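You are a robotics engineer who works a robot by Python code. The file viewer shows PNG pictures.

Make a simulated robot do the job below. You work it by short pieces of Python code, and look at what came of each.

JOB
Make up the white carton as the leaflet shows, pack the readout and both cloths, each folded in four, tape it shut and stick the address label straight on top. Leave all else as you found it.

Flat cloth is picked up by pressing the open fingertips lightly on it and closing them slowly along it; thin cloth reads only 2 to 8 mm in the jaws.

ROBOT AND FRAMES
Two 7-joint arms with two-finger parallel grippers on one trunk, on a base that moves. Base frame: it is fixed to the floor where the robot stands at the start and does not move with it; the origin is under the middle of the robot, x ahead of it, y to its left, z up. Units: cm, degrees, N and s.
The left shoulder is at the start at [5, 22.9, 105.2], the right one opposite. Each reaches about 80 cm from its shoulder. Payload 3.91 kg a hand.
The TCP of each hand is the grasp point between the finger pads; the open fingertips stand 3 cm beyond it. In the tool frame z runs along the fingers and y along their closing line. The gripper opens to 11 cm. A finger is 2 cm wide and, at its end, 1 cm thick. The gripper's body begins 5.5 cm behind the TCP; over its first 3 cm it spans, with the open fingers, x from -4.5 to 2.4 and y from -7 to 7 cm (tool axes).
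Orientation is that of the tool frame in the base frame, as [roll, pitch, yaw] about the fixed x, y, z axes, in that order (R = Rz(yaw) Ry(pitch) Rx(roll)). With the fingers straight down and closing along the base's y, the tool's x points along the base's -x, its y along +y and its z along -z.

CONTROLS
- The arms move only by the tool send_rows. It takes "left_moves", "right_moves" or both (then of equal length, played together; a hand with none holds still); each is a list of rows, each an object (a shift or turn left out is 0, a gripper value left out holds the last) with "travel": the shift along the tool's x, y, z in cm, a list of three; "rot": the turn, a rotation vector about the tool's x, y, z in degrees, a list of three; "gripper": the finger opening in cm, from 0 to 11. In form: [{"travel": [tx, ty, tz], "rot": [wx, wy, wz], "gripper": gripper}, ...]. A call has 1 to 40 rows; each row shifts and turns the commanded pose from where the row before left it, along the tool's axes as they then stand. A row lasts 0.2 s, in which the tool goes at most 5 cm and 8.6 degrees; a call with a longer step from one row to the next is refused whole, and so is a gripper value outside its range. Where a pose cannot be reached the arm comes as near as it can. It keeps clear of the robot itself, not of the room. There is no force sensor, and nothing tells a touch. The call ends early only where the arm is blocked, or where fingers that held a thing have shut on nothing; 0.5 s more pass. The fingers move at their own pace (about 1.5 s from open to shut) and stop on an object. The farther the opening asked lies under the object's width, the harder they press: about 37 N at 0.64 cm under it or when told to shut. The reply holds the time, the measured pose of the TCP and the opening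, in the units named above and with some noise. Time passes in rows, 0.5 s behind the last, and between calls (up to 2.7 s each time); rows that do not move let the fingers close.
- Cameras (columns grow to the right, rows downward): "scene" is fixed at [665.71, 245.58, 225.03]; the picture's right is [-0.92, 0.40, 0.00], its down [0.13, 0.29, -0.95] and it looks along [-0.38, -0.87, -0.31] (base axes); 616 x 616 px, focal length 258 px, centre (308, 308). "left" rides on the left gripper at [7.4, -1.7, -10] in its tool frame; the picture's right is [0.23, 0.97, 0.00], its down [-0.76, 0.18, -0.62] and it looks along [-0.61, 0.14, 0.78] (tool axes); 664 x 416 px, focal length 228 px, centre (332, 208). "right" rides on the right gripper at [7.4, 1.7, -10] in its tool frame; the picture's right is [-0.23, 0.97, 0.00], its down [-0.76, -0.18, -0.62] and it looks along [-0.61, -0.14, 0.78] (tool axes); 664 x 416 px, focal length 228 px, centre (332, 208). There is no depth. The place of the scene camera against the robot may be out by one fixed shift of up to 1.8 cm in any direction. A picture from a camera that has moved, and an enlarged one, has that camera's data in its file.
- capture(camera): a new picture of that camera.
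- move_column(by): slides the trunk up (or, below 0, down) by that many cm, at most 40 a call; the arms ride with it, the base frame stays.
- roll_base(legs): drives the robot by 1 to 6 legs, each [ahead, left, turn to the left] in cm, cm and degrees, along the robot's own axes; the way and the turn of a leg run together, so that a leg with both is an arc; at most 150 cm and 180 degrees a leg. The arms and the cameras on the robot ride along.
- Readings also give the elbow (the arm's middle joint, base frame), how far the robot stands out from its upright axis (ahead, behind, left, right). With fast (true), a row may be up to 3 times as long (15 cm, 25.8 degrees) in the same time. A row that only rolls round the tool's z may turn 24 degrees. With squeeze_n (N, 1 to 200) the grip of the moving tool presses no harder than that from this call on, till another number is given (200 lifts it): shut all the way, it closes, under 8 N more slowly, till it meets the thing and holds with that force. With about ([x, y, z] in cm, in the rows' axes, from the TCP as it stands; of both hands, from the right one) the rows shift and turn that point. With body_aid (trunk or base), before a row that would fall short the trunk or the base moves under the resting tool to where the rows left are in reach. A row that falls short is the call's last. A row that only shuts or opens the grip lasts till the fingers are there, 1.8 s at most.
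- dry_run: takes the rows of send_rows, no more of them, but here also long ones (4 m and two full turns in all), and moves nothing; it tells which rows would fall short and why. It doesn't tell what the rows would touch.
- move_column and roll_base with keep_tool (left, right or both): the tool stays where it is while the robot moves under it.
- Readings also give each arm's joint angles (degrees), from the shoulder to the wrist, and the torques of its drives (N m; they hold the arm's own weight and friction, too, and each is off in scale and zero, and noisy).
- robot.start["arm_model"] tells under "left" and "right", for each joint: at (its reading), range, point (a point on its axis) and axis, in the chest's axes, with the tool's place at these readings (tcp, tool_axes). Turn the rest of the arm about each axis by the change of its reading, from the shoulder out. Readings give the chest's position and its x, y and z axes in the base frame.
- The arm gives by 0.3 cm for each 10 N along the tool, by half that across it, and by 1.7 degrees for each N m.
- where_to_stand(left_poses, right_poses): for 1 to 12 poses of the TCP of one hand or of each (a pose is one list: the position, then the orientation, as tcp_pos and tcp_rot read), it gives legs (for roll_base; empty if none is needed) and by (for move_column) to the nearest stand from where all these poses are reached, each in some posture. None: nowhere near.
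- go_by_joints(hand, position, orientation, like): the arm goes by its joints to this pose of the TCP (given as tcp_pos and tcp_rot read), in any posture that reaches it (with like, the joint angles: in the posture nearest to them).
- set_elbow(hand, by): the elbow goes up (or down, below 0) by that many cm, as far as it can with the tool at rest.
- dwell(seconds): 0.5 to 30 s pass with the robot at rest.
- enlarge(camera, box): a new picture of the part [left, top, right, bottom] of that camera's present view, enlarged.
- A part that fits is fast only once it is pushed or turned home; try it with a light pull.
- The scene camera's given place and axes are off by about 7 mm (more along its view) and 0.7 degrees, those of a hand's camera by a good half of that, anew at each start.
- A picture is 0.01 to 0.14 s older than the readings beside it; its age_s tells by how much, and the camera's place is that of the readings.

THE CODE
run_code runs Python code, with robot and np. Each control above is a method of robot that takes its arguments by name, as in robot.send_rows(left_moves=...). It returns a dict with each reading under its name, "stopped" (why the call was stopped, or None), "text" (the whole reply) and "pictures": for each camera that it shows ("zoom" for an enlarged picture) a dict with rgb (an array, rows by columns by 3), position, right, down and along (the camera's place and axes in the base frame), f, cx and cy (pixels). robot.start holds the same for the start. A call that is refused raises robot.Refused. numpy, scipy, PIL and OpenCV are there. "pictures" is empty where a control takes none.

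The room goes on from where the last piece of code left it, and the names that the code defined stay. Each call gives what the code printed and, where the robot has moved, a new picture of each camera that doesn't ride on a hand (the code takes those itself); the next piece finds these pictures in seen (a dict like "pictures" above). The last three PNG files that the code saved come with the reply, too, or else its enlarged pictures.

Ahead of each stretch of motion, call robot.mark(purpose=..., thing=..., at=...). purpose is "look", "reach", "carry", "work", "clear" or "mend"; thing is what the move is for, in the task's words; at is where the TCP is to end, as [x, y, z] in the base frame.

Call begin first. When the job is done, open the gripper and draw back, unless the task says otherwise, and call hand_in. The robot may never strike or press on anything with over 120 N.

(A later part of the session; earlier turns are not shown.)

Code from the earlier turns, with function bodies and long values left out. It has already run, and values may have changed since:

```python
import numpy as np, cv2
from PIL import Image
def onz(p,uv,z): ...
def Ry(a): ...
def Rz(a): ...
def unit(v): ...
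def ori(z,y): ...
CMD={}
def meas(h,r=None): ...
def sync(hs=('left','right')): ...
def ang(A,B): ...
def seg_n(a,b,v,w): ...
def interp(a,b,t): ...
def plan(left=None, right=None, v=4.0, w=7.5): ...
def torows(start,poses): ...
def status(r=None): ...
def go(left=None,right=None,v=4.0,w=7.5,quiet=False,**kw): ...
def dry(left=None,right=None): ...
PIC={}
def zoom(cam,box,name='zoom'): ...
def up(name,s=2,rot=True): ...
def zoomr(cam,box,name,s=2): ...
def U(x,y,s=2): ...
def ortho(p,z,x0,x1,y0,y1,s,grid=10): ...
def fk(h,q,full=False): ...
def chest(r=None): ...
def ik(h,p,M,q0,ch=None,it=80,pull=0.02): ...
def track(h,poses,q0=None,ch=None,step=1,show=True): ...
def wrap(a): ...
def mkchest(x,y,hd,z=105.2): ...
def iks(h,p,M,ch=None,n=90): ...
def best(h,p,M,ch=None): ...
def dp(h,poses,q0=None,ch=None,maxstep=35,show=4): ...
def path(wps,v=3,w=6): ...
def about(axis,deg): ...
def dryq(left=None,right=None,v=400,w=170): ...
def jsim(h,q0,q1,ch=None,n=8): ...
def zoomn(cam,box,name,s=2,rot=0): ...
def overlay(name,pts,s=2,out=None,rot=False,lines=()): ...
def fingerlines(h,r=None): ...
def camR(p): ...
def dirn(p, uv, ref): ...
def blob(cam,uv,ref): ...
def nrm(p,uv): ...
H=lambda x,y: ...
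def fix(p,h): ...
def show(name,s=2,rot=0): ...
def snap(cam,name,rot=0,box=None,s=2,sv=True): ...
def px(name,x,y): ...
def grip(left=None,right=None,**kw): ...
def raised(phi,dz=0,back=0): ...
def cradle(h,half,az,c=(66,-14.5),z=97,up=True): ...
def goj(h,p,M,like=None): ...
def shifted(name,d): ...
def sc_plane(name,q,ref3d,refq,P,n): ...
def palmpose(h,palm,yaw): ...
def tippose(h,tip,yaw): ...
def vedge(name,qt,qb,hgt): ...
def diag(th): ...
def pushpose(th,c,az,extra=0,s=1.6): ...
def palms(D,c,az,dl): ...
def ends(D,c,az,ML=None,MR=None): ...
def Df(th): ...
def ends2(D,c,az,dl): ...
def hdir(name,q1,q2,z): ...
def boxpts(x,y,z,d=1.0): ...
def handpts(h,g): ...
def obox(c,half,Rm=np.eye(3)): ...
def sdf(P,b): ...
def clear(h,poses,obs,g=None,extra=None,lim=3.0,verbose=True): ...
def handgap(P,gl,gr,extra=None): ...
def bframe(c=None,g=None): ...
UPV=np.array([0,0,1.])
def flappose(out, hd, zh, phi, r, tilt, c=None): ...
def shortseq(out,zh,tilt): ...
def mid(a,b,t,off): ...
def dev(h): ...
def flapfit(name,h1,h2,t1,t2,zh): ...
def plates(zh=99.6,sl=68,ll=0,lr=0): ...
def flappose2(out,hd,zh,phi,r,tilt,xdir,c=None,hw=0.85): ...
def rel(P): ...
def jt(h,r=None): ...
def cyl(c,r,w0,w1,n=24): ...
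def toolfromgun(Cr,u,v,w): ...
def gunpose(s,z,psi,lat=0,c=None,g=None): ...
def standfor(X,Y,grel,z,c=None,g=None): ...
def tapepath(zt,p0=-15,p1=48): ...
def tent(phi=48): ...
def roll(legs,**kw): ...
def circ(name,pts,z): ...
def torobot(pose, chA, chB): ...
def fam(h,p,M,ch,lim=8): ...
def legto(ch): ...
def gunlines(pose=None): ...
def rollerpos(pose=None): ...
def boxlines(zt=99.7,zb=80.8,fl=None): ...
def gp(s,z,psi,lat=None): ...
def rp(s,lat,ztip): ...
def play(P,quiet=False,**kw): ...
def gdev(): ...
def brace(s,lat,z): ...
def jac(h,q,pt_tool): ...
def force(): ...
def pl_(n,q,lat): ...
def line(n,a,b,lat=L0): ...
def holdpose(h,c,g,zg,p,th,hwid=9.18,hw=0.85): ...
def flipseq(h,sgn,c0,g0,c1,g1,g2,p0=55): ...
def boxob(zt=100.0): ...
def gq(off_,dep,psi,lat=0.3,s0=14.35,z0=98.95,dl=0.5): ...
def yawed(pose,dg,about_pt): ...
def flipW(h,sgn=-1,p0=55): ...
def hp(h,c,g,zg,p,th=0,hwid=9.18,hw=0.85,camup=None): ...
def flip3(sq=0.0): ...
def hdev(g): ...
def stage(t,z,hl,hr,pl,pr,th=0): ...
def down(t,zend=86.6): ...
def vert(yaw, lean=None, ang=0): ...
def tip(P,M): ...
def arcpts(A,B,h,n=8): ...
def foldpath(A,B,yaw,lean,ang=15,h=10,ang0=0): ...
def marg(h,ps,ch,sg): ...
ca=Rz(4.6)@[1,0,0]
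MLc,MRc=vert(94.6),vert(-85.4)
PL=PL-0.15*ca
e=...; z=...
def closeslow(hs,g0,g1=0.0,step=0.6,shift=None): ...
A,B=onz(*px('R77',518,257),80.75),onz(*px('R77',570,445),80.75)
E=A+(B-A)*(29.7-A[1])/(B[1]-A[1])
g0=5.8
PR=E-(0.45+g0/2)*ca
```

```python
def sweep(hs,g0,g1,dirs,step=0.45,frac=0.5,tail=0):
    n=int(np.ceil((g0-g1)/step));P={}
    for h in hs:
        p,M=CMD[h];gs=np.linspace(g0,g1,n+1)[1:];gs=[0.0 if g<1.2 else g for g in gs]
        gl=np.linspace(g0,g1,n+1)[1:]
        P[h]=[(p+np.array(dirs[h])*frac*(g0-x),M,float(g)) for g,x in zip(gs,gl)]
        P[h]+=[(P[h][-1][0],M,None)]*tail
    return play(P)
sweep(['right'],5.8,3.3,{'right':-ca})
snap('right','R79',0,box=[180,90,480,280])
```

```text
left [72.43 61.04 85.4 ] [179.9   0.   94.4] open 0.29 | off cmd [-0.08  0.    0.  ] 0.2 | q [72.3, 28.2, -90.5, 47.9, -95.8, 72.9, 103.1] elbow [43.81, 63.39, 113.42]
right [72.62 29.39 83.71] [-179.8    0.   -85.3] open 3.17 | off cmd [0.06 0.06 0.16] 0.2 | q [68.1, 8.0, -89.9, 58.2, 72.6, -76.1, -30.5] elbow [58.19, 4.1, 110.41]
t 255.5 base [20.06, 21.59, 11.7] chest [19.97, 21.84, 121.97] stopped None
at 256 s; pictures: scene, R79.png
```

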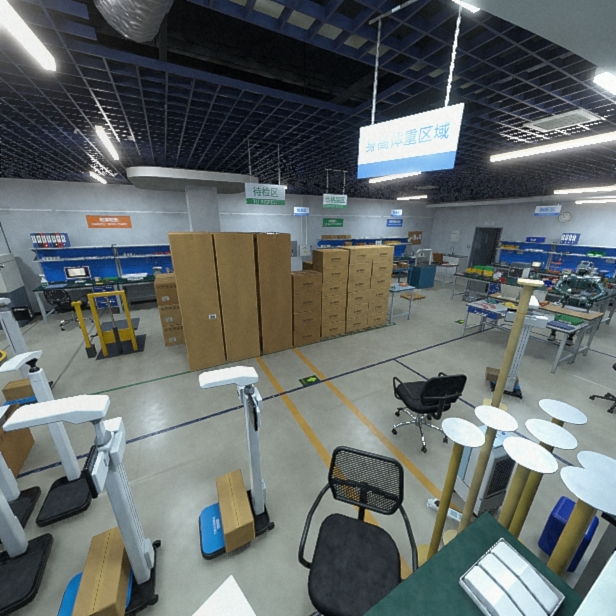

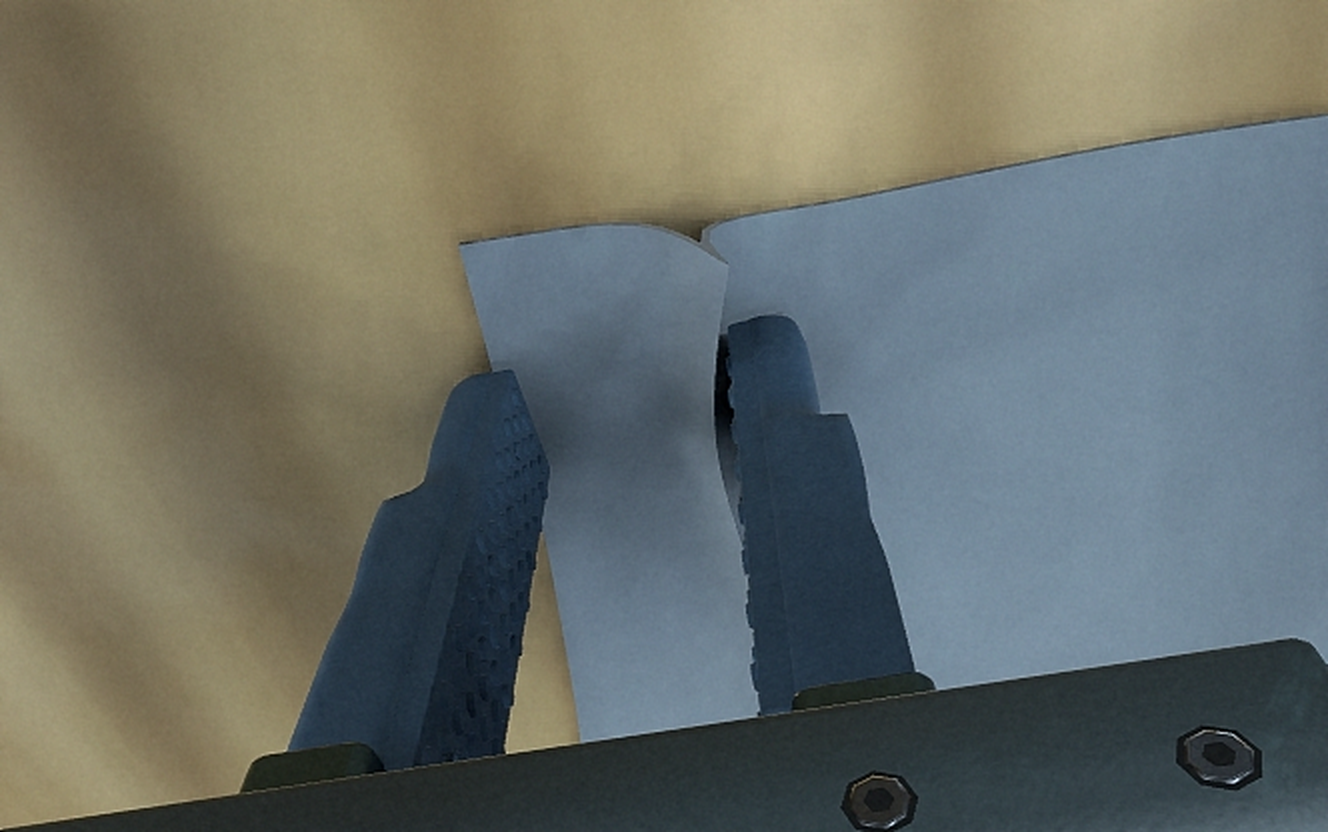

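```python
sweep(['right'],3.3,0.3,{'right':-ca},tail=3)
PR=CMD['right'][0]*[1,1,0]
go(right=[tip(PR+82.7*UPV,MRc)+(None,1.2)])
snap('right','R80',0);snap('left','L58',0)
```

```text
left [72.44 61.03 85.4 ] [179.9   0.   94.4] open 0.29 | off cmd [-0.07 -0.01  0.  ] 0.2 | q [72.3, 28.2, -90.5, 47.9, -95.8, 72.9, 103.1] elbow [43.81, 63.39, 113.42]
right [71.11 29.3  83.72] [-179.7    0.2  -85.3] open 0.22 | off cmd [0.05 0.09 0.17] 0.4 | q [67.6, 9.9, -90.2, 63.5, 71.5, -76.4, -27.0] elbow [58.21, 3.01, 110.19]
t 257.7 base [20.06, 21.59, 11.7] chest [19.98, 21.84, 121.97] stopped None
left [72.45 61.04 85.4 ] [179.9   0.   94.4] open 0.29 | off cmd [-0.06  0.    0.  ] 0.2 | q [72.3, 28.2, -90.5, 47.9, -95.8, 72.9, 103.1] elbow [43.81, 63.39, 113.42]
right [71.03 29.19 85.78] [-179.9    0.1  -85.3] open 0.22 | off cmd [-0.03 -0.02  0.08] 0.2 | q [69.2, 11.1, -89.2, 66.5, 72.2, -79.0, -25.8] elbow [58.61, 2.51, 110.99]
t 258.5 base [20.06, 21.59, 11.7] chest [20.0, 21.84, 121.97] stopped None
at 259 s; pictures: scene, R80.png, L58.png
```

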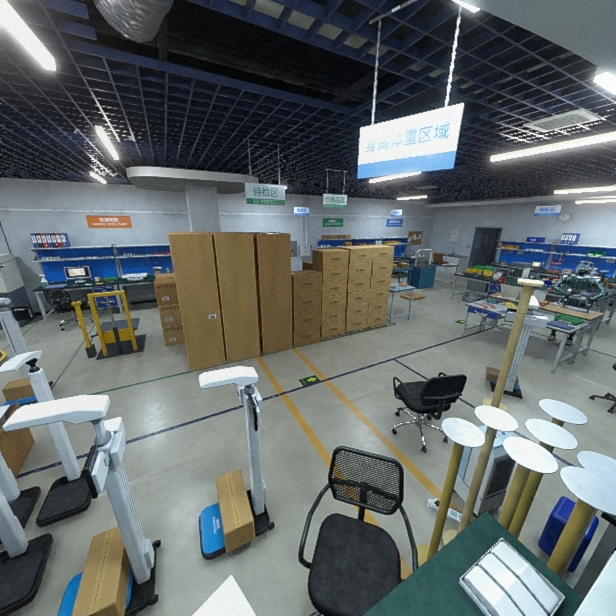

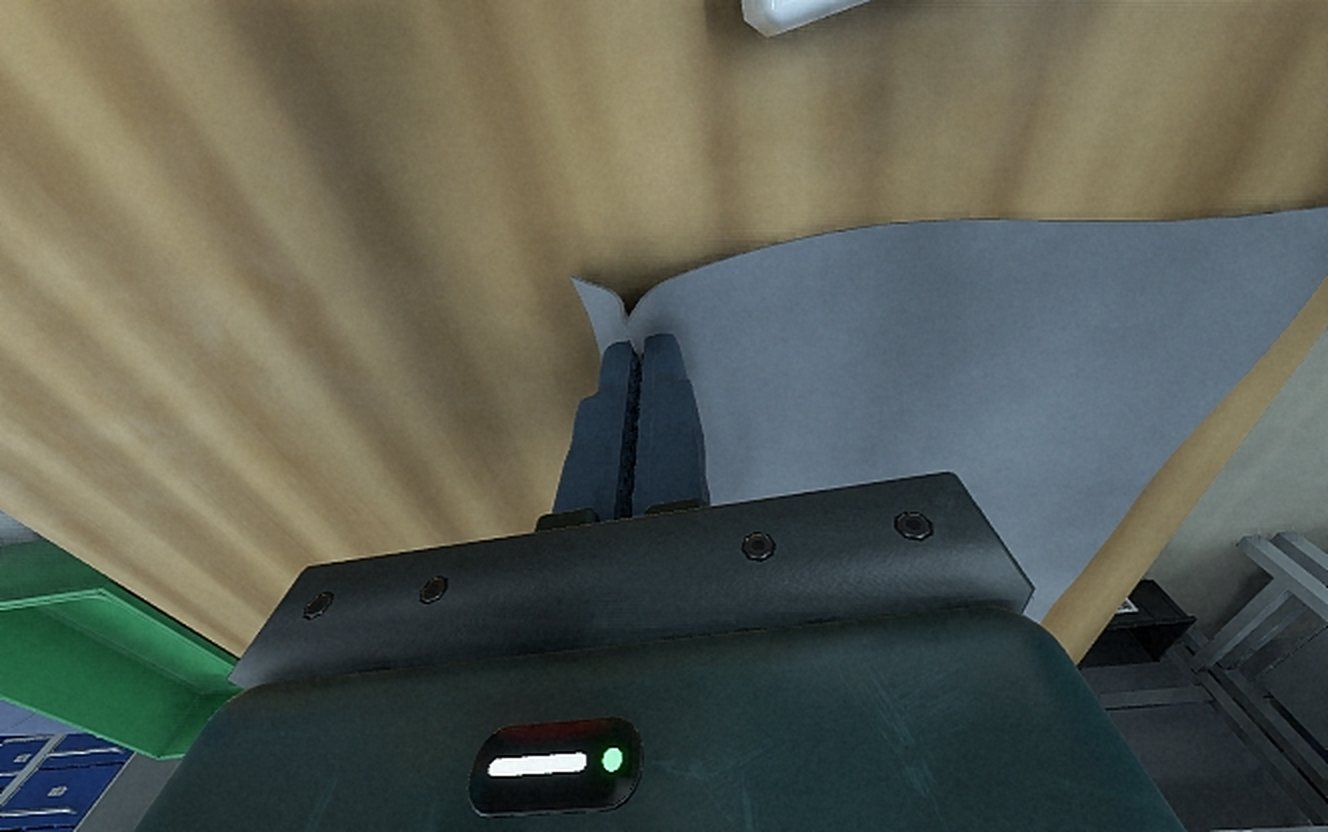

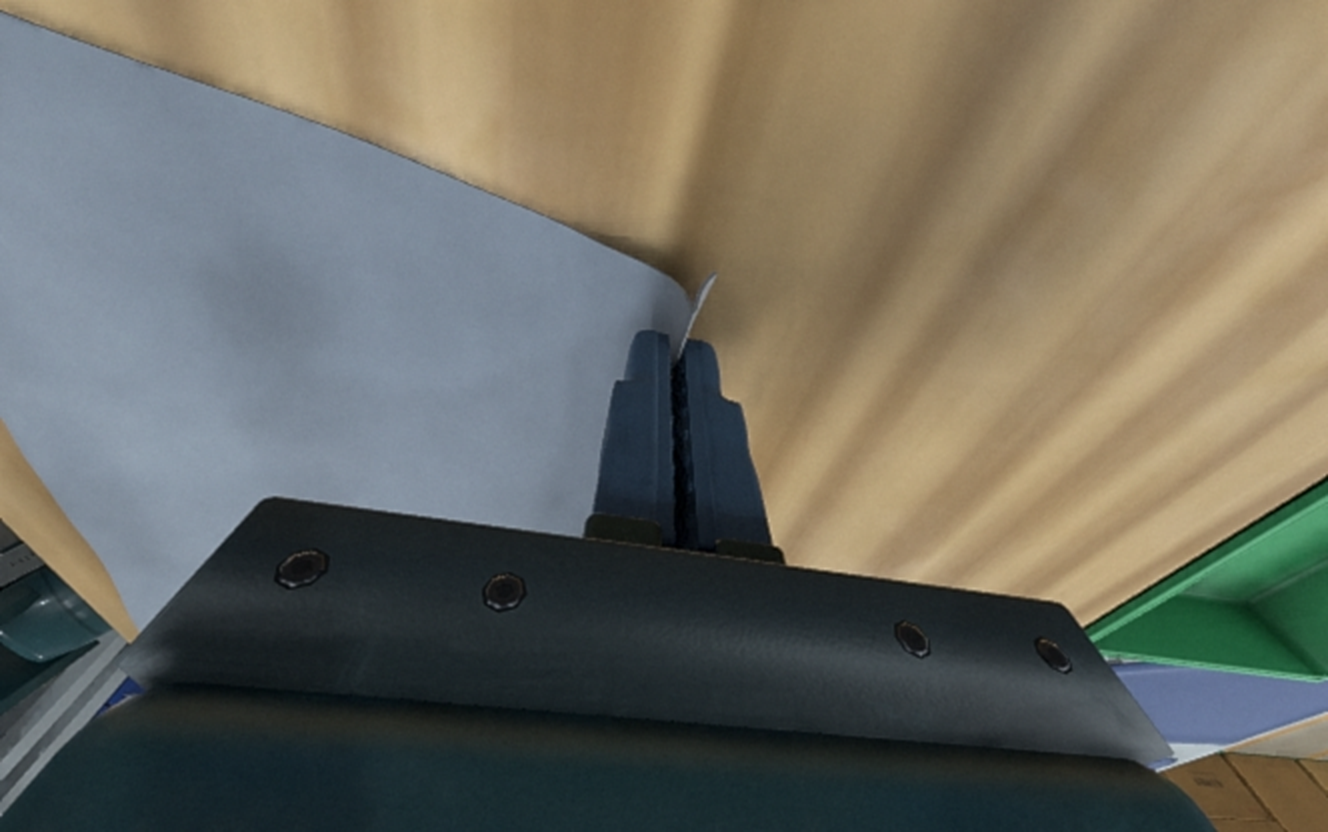

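```python
for q in[(1328,207),(1328,275),(1230,392),(1150,480),(1082,578),(1040,622),(571,276)]: print('R',q,onz(*px('R80',*q),80.7))
for q in[(0,14),(0,415),(50,505),(105,580),(135,640)]: print('L',q,onz(*px('L58',*q),80.35))
print(meas('left')[0],meas('right')[0],np.linalg.norm(meas('left')[0]-meas('right')[0]))
```

```text
R (1328, 207) [49.31 27.82 80.7 ]
R (1328, 275) [47.68 30.26 80.7 ]
R (1230, 392) [47.94 35.2  80.7 ]
R (1150, 480) [48.51 40.37 80.7 ]
R (1082, 578) [48.2  48.92 80.7 ]
R (1040, 622) [48.76 54.15 80.7 ]
R (571, 276) [73.38 26.62 80.7 ]
L (0, 14) [55.14 64.39 80.35]
L (0, 415) [48.34 49.86 80.35]
L (50, 505) [47.51 43.98 80.35]
L (105, 580) [47.23 37.32 80.35]
L (135, 640) [46.06 29.7  80.35]
[72.45 61.04 85.4 ] [71.03 29.19 85.78] 31.883903462405602
at 259 s; pictures: none, as the robot has not moved
```

```python
TL=np.array([51.9,61.7,81.6]);TR=np.array([54.3,30.2,82.0])
AL=PL+82.4*UPV;AR=PR+82.7*UPV
def foldp(A,B,y0,y1,lean,ang,h):
    prof=[(0.03,0.3),(0.12,0.62),(0.27,0.9),(0.45,1.0),(0.63,0.88),(0.8,0.6),(0.93,0.3),(1,0)]
    return [tip(A+(B-A)*t+UPV*h*u,vert(y0+(y1-y0)*t,lean,ang*t))+(None,) for t,u in prof]
FL=foldp(AL,TL,94.6,90,180,18,7.5);FR=foldp(AR,TR,-85.4,-90,180,18,6.5)
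dryq(left=FL,right=FR,v=3,w=7)
robot.mark(purpose='work',thing='grey cloth, first fold',at=[float(x) for x in FL[-1][0]])
go(left=FL[:7],right=FR[:7],v=2.6)
snap('right','R81',0);snap('left','L59',0)
```

```text
DRY: every row is in reach
left [52.45 61.62 86.83] [163.6   0.2  90.6] open 0.29 | off cmd [-0.03 -0.03  0.05] 0.5 | q [65.7, 73.5, -96.3, 115.8, -121.9, 53.9, 131.4] elbow [23.6, 75.8, 117.41]
right [54.57 30.06 86.9 ] [-163.4    0.   -89.7] open 0.22 | off cmd [-0.04 -0.07  0.03] 0.2 | q [66.9, 12.2, -100.5, 107.5, 48.1, -89.0, 21.7] elbow [58.1, 1.69, 109.68]
t 261.6 base [20.06, 21.59, 11.7] chest [20.01, 21.82, 122.04] stopped None
at 262 s; pictures: scene, R81.png, L59.png
```

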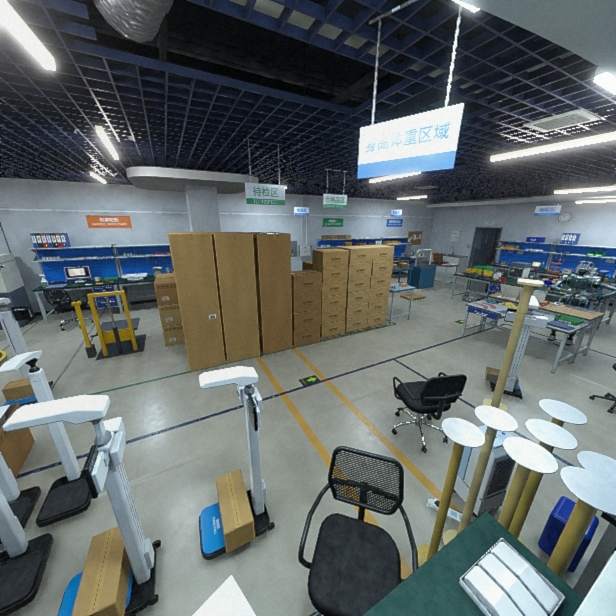

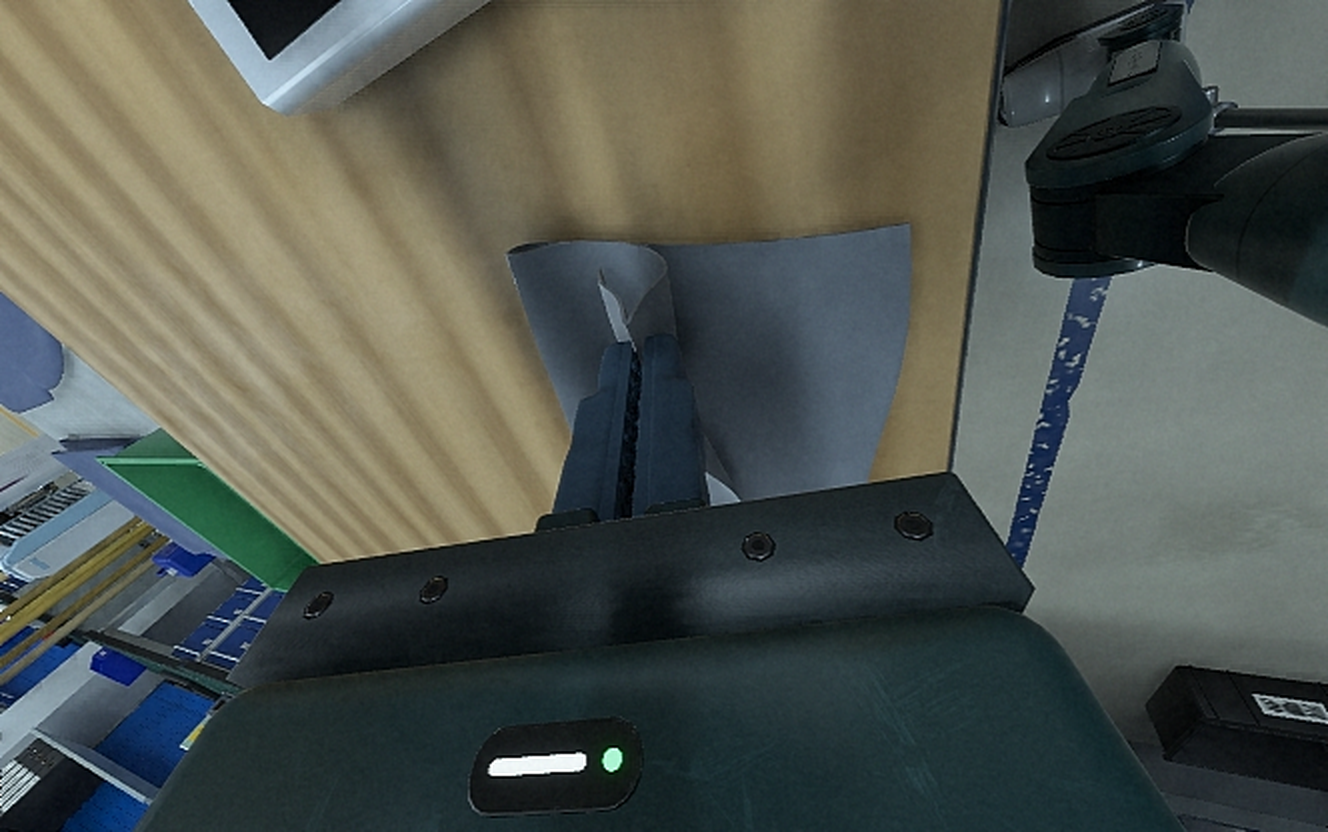

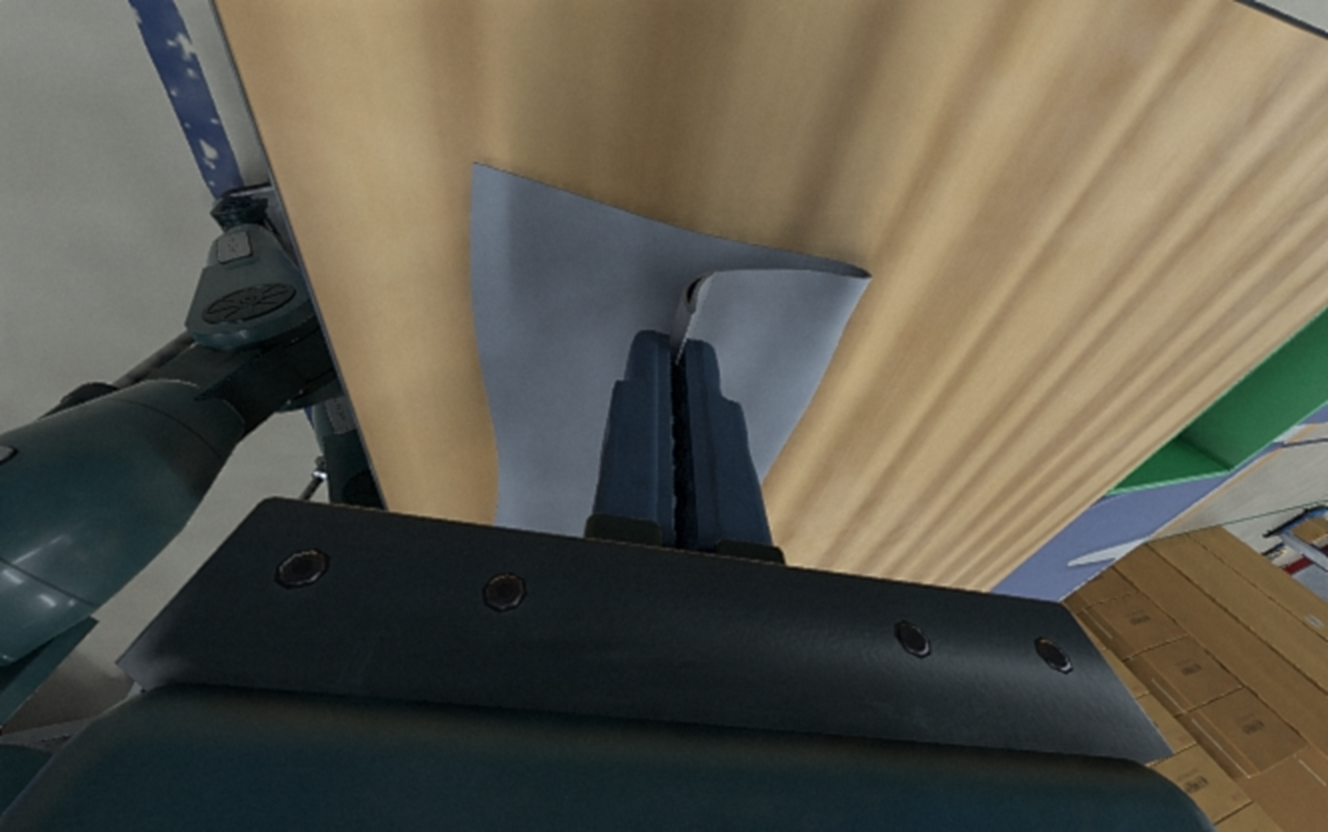

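```python
NR=onz(*px('R81',910,223),80.75);FRr=onz(*px('R81',507,255),81.1);NL=onz(*px('L59',473,162),80.45);FLl=onz(*px('L59',871,275),80.8)
print(NR,FRr,np.linalg.norm(NR-FRr),NL,FLl,np.linalg.norm(NL-FLl))
print(onz(*px('R81',650,245),80.75),onz(*px('L59',700,231),80.45))
print('tips',[meas(h)[0]+3*meas(h)[1][:,2] for h in('left','right')])
```

```text
[47.43 27.56 80.75] [61.5  26.79 81.1 ] 14.101133290241377 [47.74 65.54 80.45] [62.46 64.09 80.8 ] 14.79591662199041
[55.68 27.23 80.75] [54.83 64.66 80.45]
tips [array([53.3 , 61.62, 83.95]), array([55.43, 30.06, 84.03])]
at 262 s; pictures: none, as the robot has not moved
```

```python
TL=np.array([52.7,62.1,82.0]);TR=np.array([55.2,30.3,82.4])
Ml_,Mr_=vert(90,180,18),vert(-90,180,18)
go(left=[tip(TL,Ml_)+(None,1.2)],right=[tip(TR,Mr_)+(None,1.2)],quiet=True)
robot.mark(purpose='clear',thing='grey cloth',at=[float(x) for x in TL+[-3,0,8]])
go(left=[tip(TL+[-0.4,0,0.1],Ml_)+(4.5,0.2),tip(TL+[-2,0,2.5],Ml_)+(None,1.5),tip(TL+[-1,0,7],vert(90,180,10))+(None,3)],right=[tip(TR+[-0.4,0,0.1],Mr_)+(4.5,0.2),tip(TR+[-3,0,2.5],Mr_)+(None,1.5),tip(TR+[-2,0,7],vert(-90,180,10))+(None,3)])
snap('right','R82',0);snap('left','L60',0)
```

```text
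left [51.12 62.04 91.98] [169.8   0.   90.1] open 4.51 | off cmd [-0.06 -0.06  0.03] 0.2 | q [70.2, 76.4, -90.9, 119.4, -110.2, 66.5, 125.0] elbow [22.5, 76.1, 118.91]
right [52.64 30.31 92.41] [-169.9    0.2  -89.9] open 4.47 | off cmd [-0.04  0.01  0.06] 0.2 | q [69.0, 12.6, -92.1, 112.2, 59.1, -95.1, 20.9] elbow [58.6, 1.69, 111.0]
t 265.1 base [20.06, 21.59, 11.7] chest [19.99, 21.84, 122.03] stopped None
at 265 s; pictures: scene, R82.png, L60.png
```

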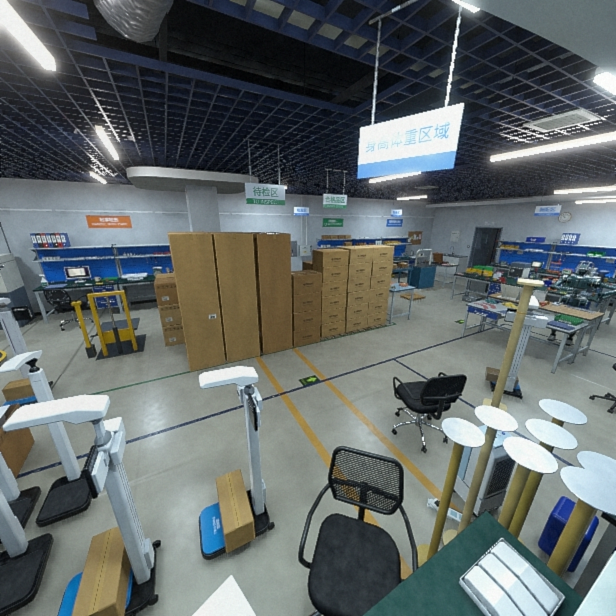

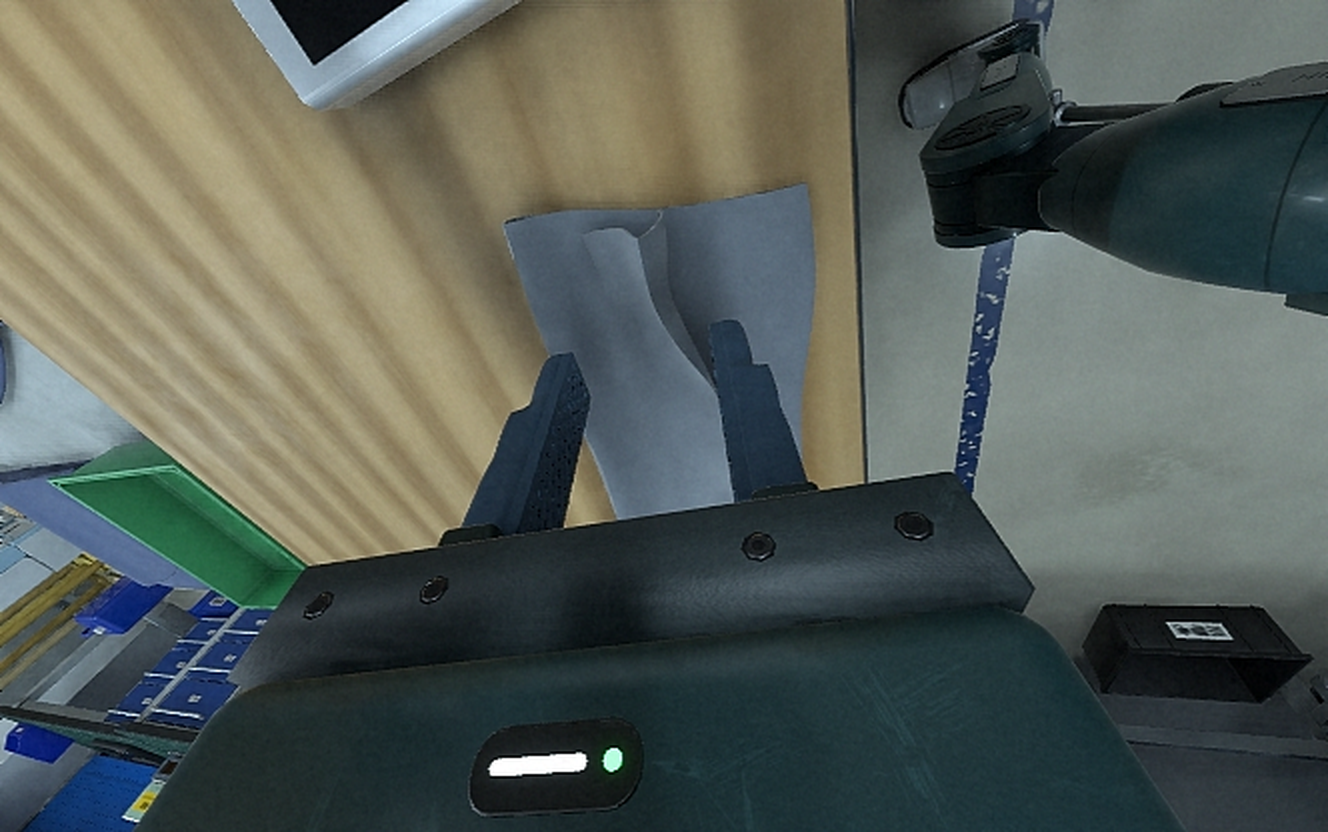

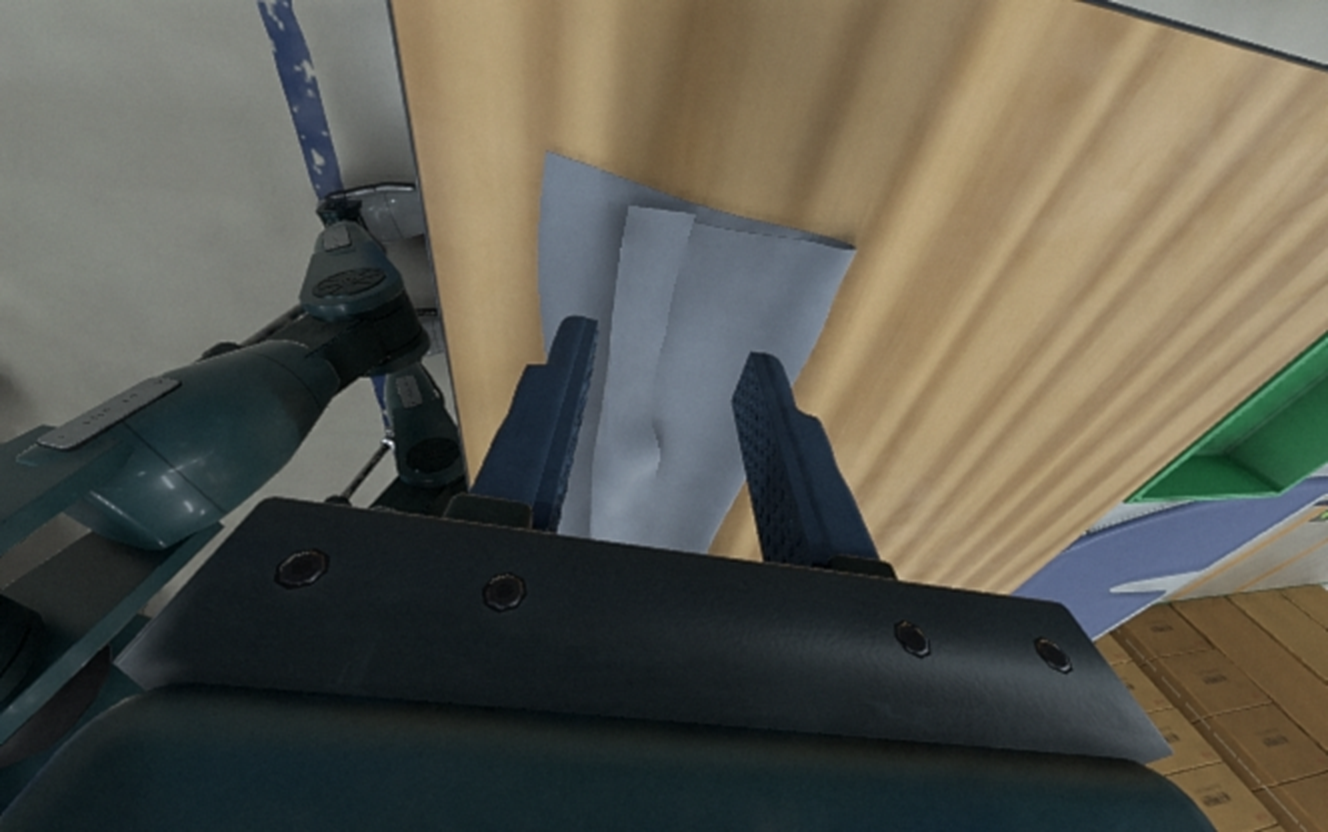

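```python
snap('right','R82z',0,box=[230,70,430,270]);snap('left','L60z',0,box=[250,60,450,280])
a=ortho(PIC['R82'],81.0,42,68,22,70,22,5);b=ortho(PIC['L60'],80.7,42,68,22,70,22,5)
Image.fromarray(np.vstack([a,b])).save('ortho.png')
```

```text
at 265 s; pictures: R82z.png, L60z.png, ortho.png
```

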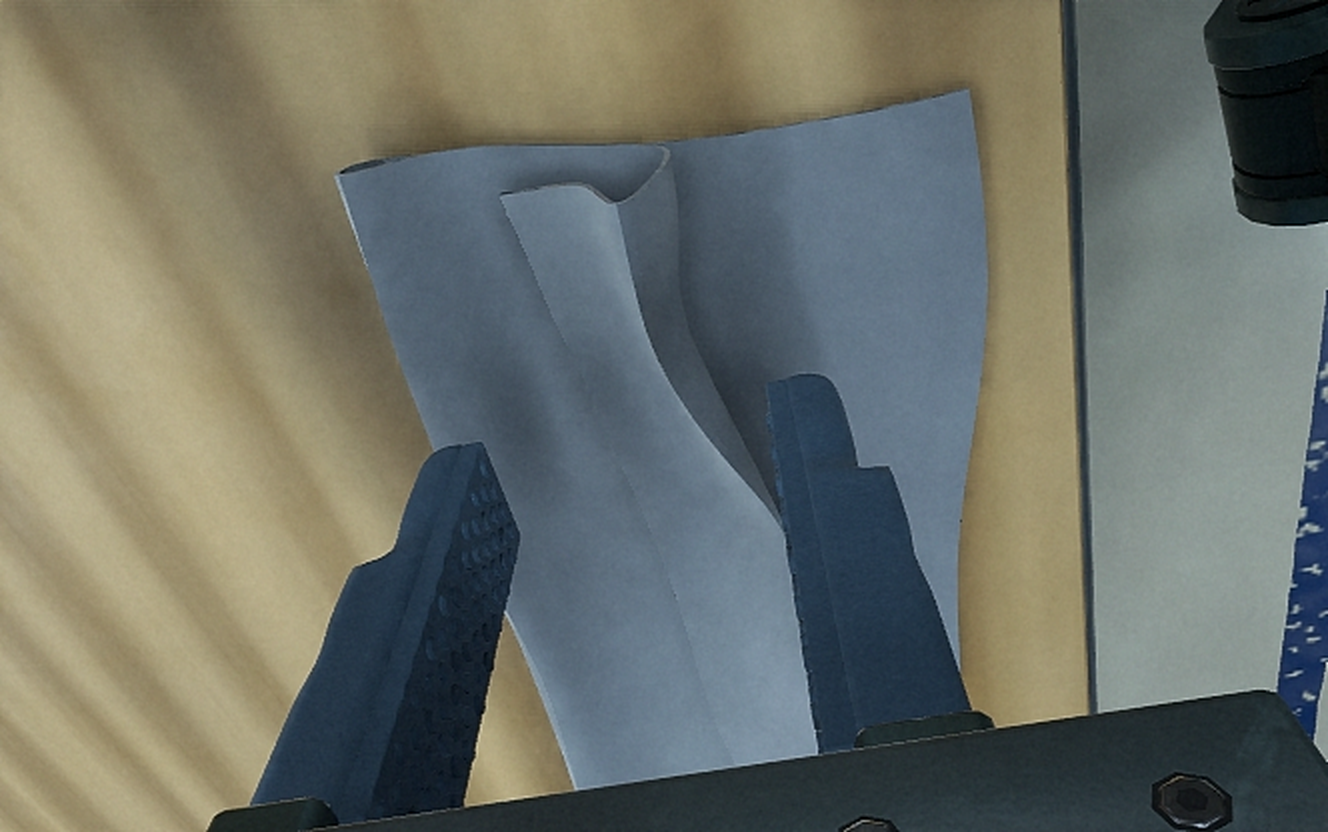

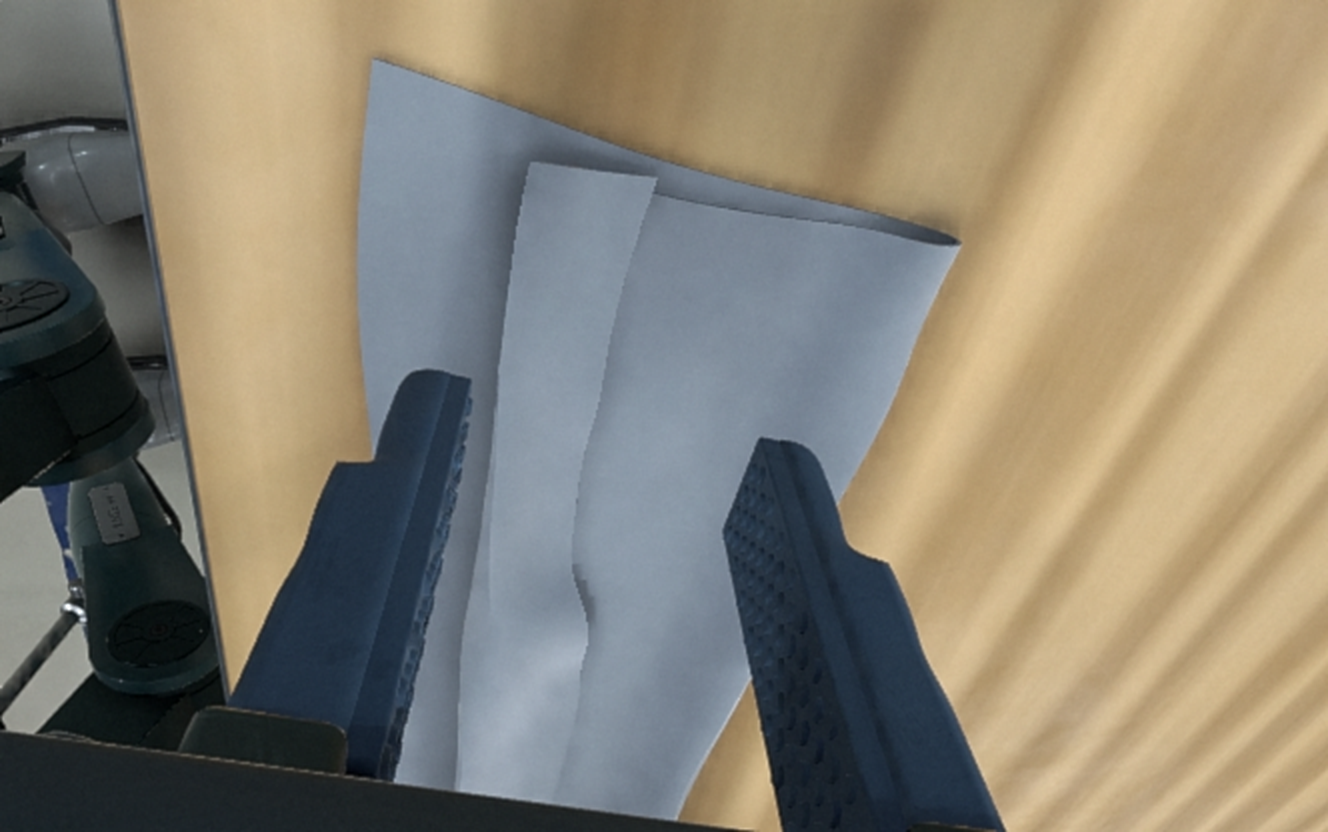

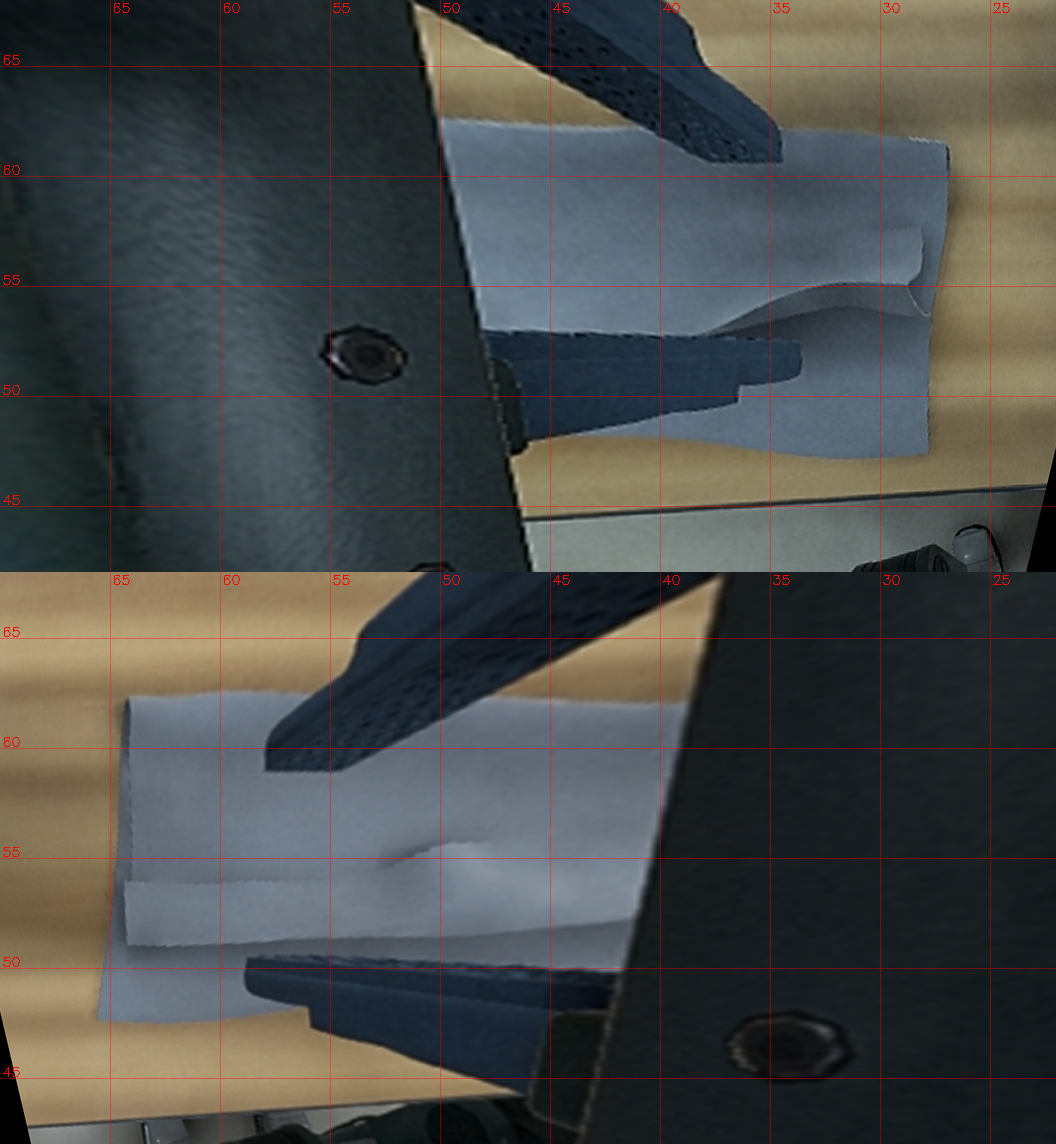

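```python
g0=3.8
PL=np.array([62.45+0.6-g0/2,61.2,0]);PR=np.array([61.75+0.6-g0/2,30.0,0])
MLc,MRc=vert(90,0,1.0),vert(-89,0,1.0)
robot.mark(purpose='mend',thing='grey cloth, lifting it by the fold to drop the hem open',at=[float(x) for x in PL+83.5*UPV])
go(left=[tip(PL+84*UPV,MLc)+(g0,),tip(PL+81.5*UPV,MLc)+(None,2.5)],right=[tip(PR+84.5*UPV,MRc)+(g0,),tip(PR+81.9*UPV,MRc)+(None,2.5)])
d0={h:dev(h) for h in('left','right')}
snap('right','R83',0,box=[180,90,480,280]);snap('left','L61',0,box=[180,90,480,280])
```

```text
left [61.17 61.15 84.53] [-179.     0.1   89.9] open 3.81 | off cmd [-0.03 -0.05  0.03] 0.1 | q [69.4, 49.5, -93.6, 83.9, -101.3, 70.5, 114.8] elbow [35.31, 71.21, 114.4]
right [60.46 30.   84.88] [179.    0.1 -89.1] open 3.76 | off cmd [-0.04  0.   -0.02] 0.1 | q [64.6, 14.4, -91.3, 88.0, 66.5, -81.8, -3.4] elbow [57.78, 0.5, 109.0]
t 266.5 base [20.06, 21.59, 11.7] chest [19.98, 21.84, 122.05] stopped None
at 266 s; pictures: scene, R83.png, L61.png
```

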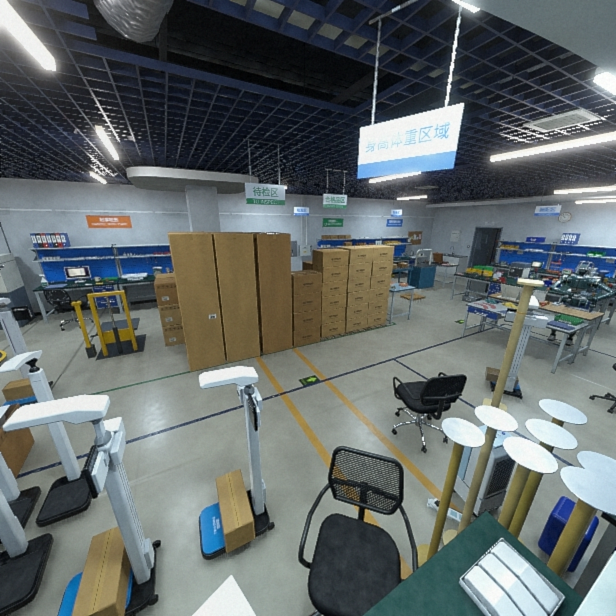

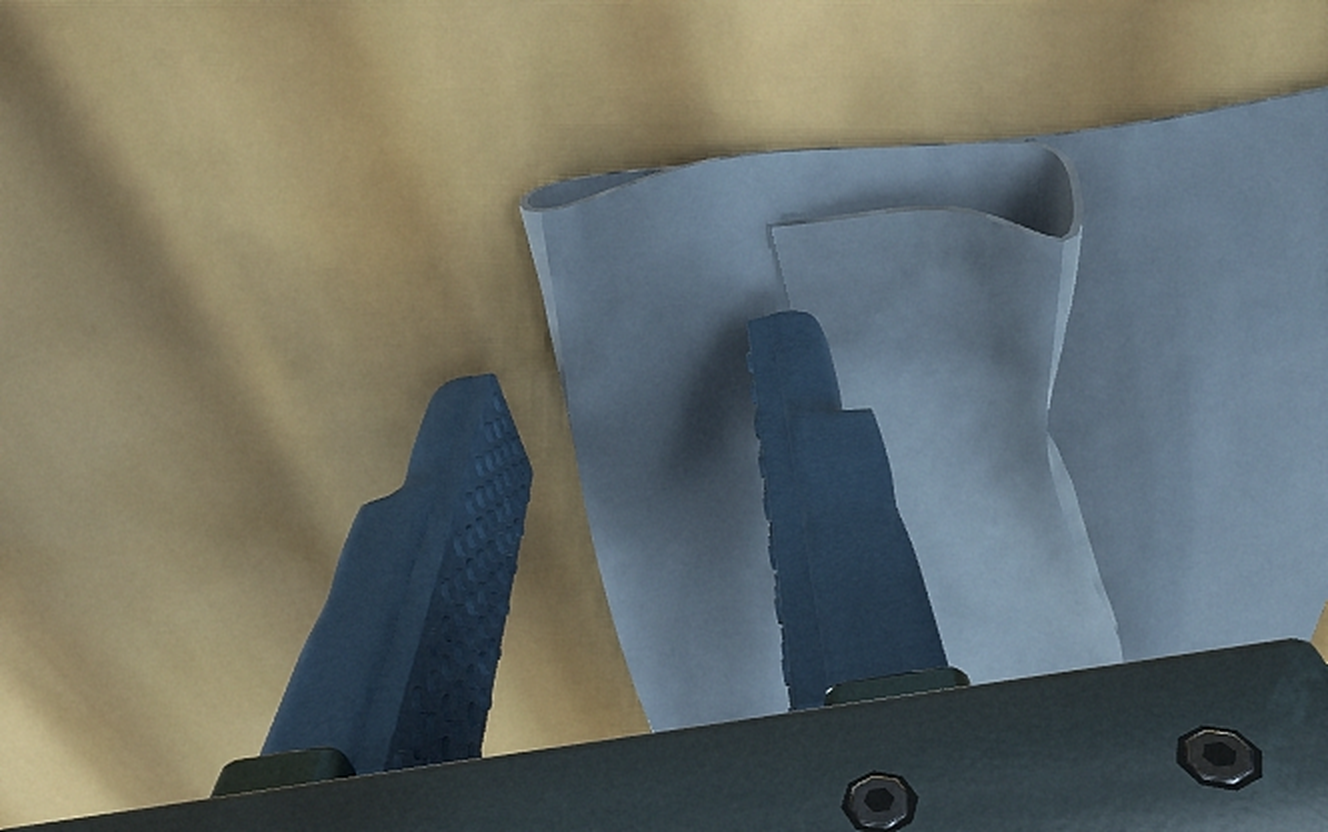

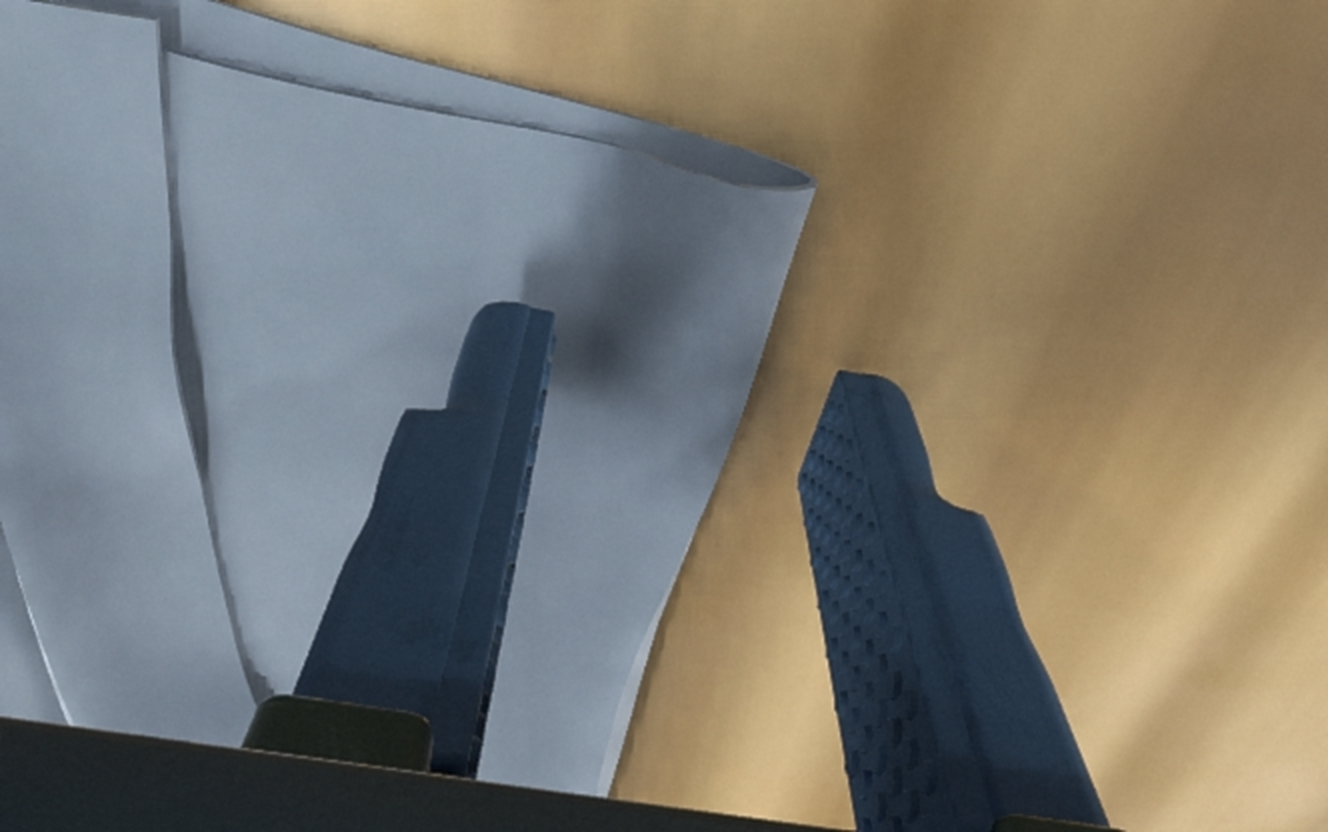

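```python
import inspect
status()
```

```text
left [61.17 61.15 84.53] [-179.     0.1   89.9] open 3.81 | off cmd [-0.03 -0.05  0.03] 0.1 | q [69.4, 49.5, -93.6, 83.9, -101.3, 70.5, 114.8] elbow [35.31, 71.21, 114.4]
right [60.46 30.   84.88] [179.    0.1 -89.1] open 3.76 | off cmd [-0.04  0.   -0.02] 0.1 | q [64.6, 14.4, -91.3, 88.0, 66.5, -81.8, -3.4] elbow [57.78, 0.5, 109.0]
t 266.5 base [20.06, 21.59, 11.7] chest [19.98, 21.84, 122.05] stopped None
at 266 s; pictures: none, as the robot has not moved
```

```python
snap('left','L62',rot=0,s=2);snap('right','R84',rot=0,s=2)
print(PL,PR)
```

```text
[61.15 61.2   0.  ] [60.45 30.    0.  ]
at 266 s; pictures: L62.png, R84.png
```

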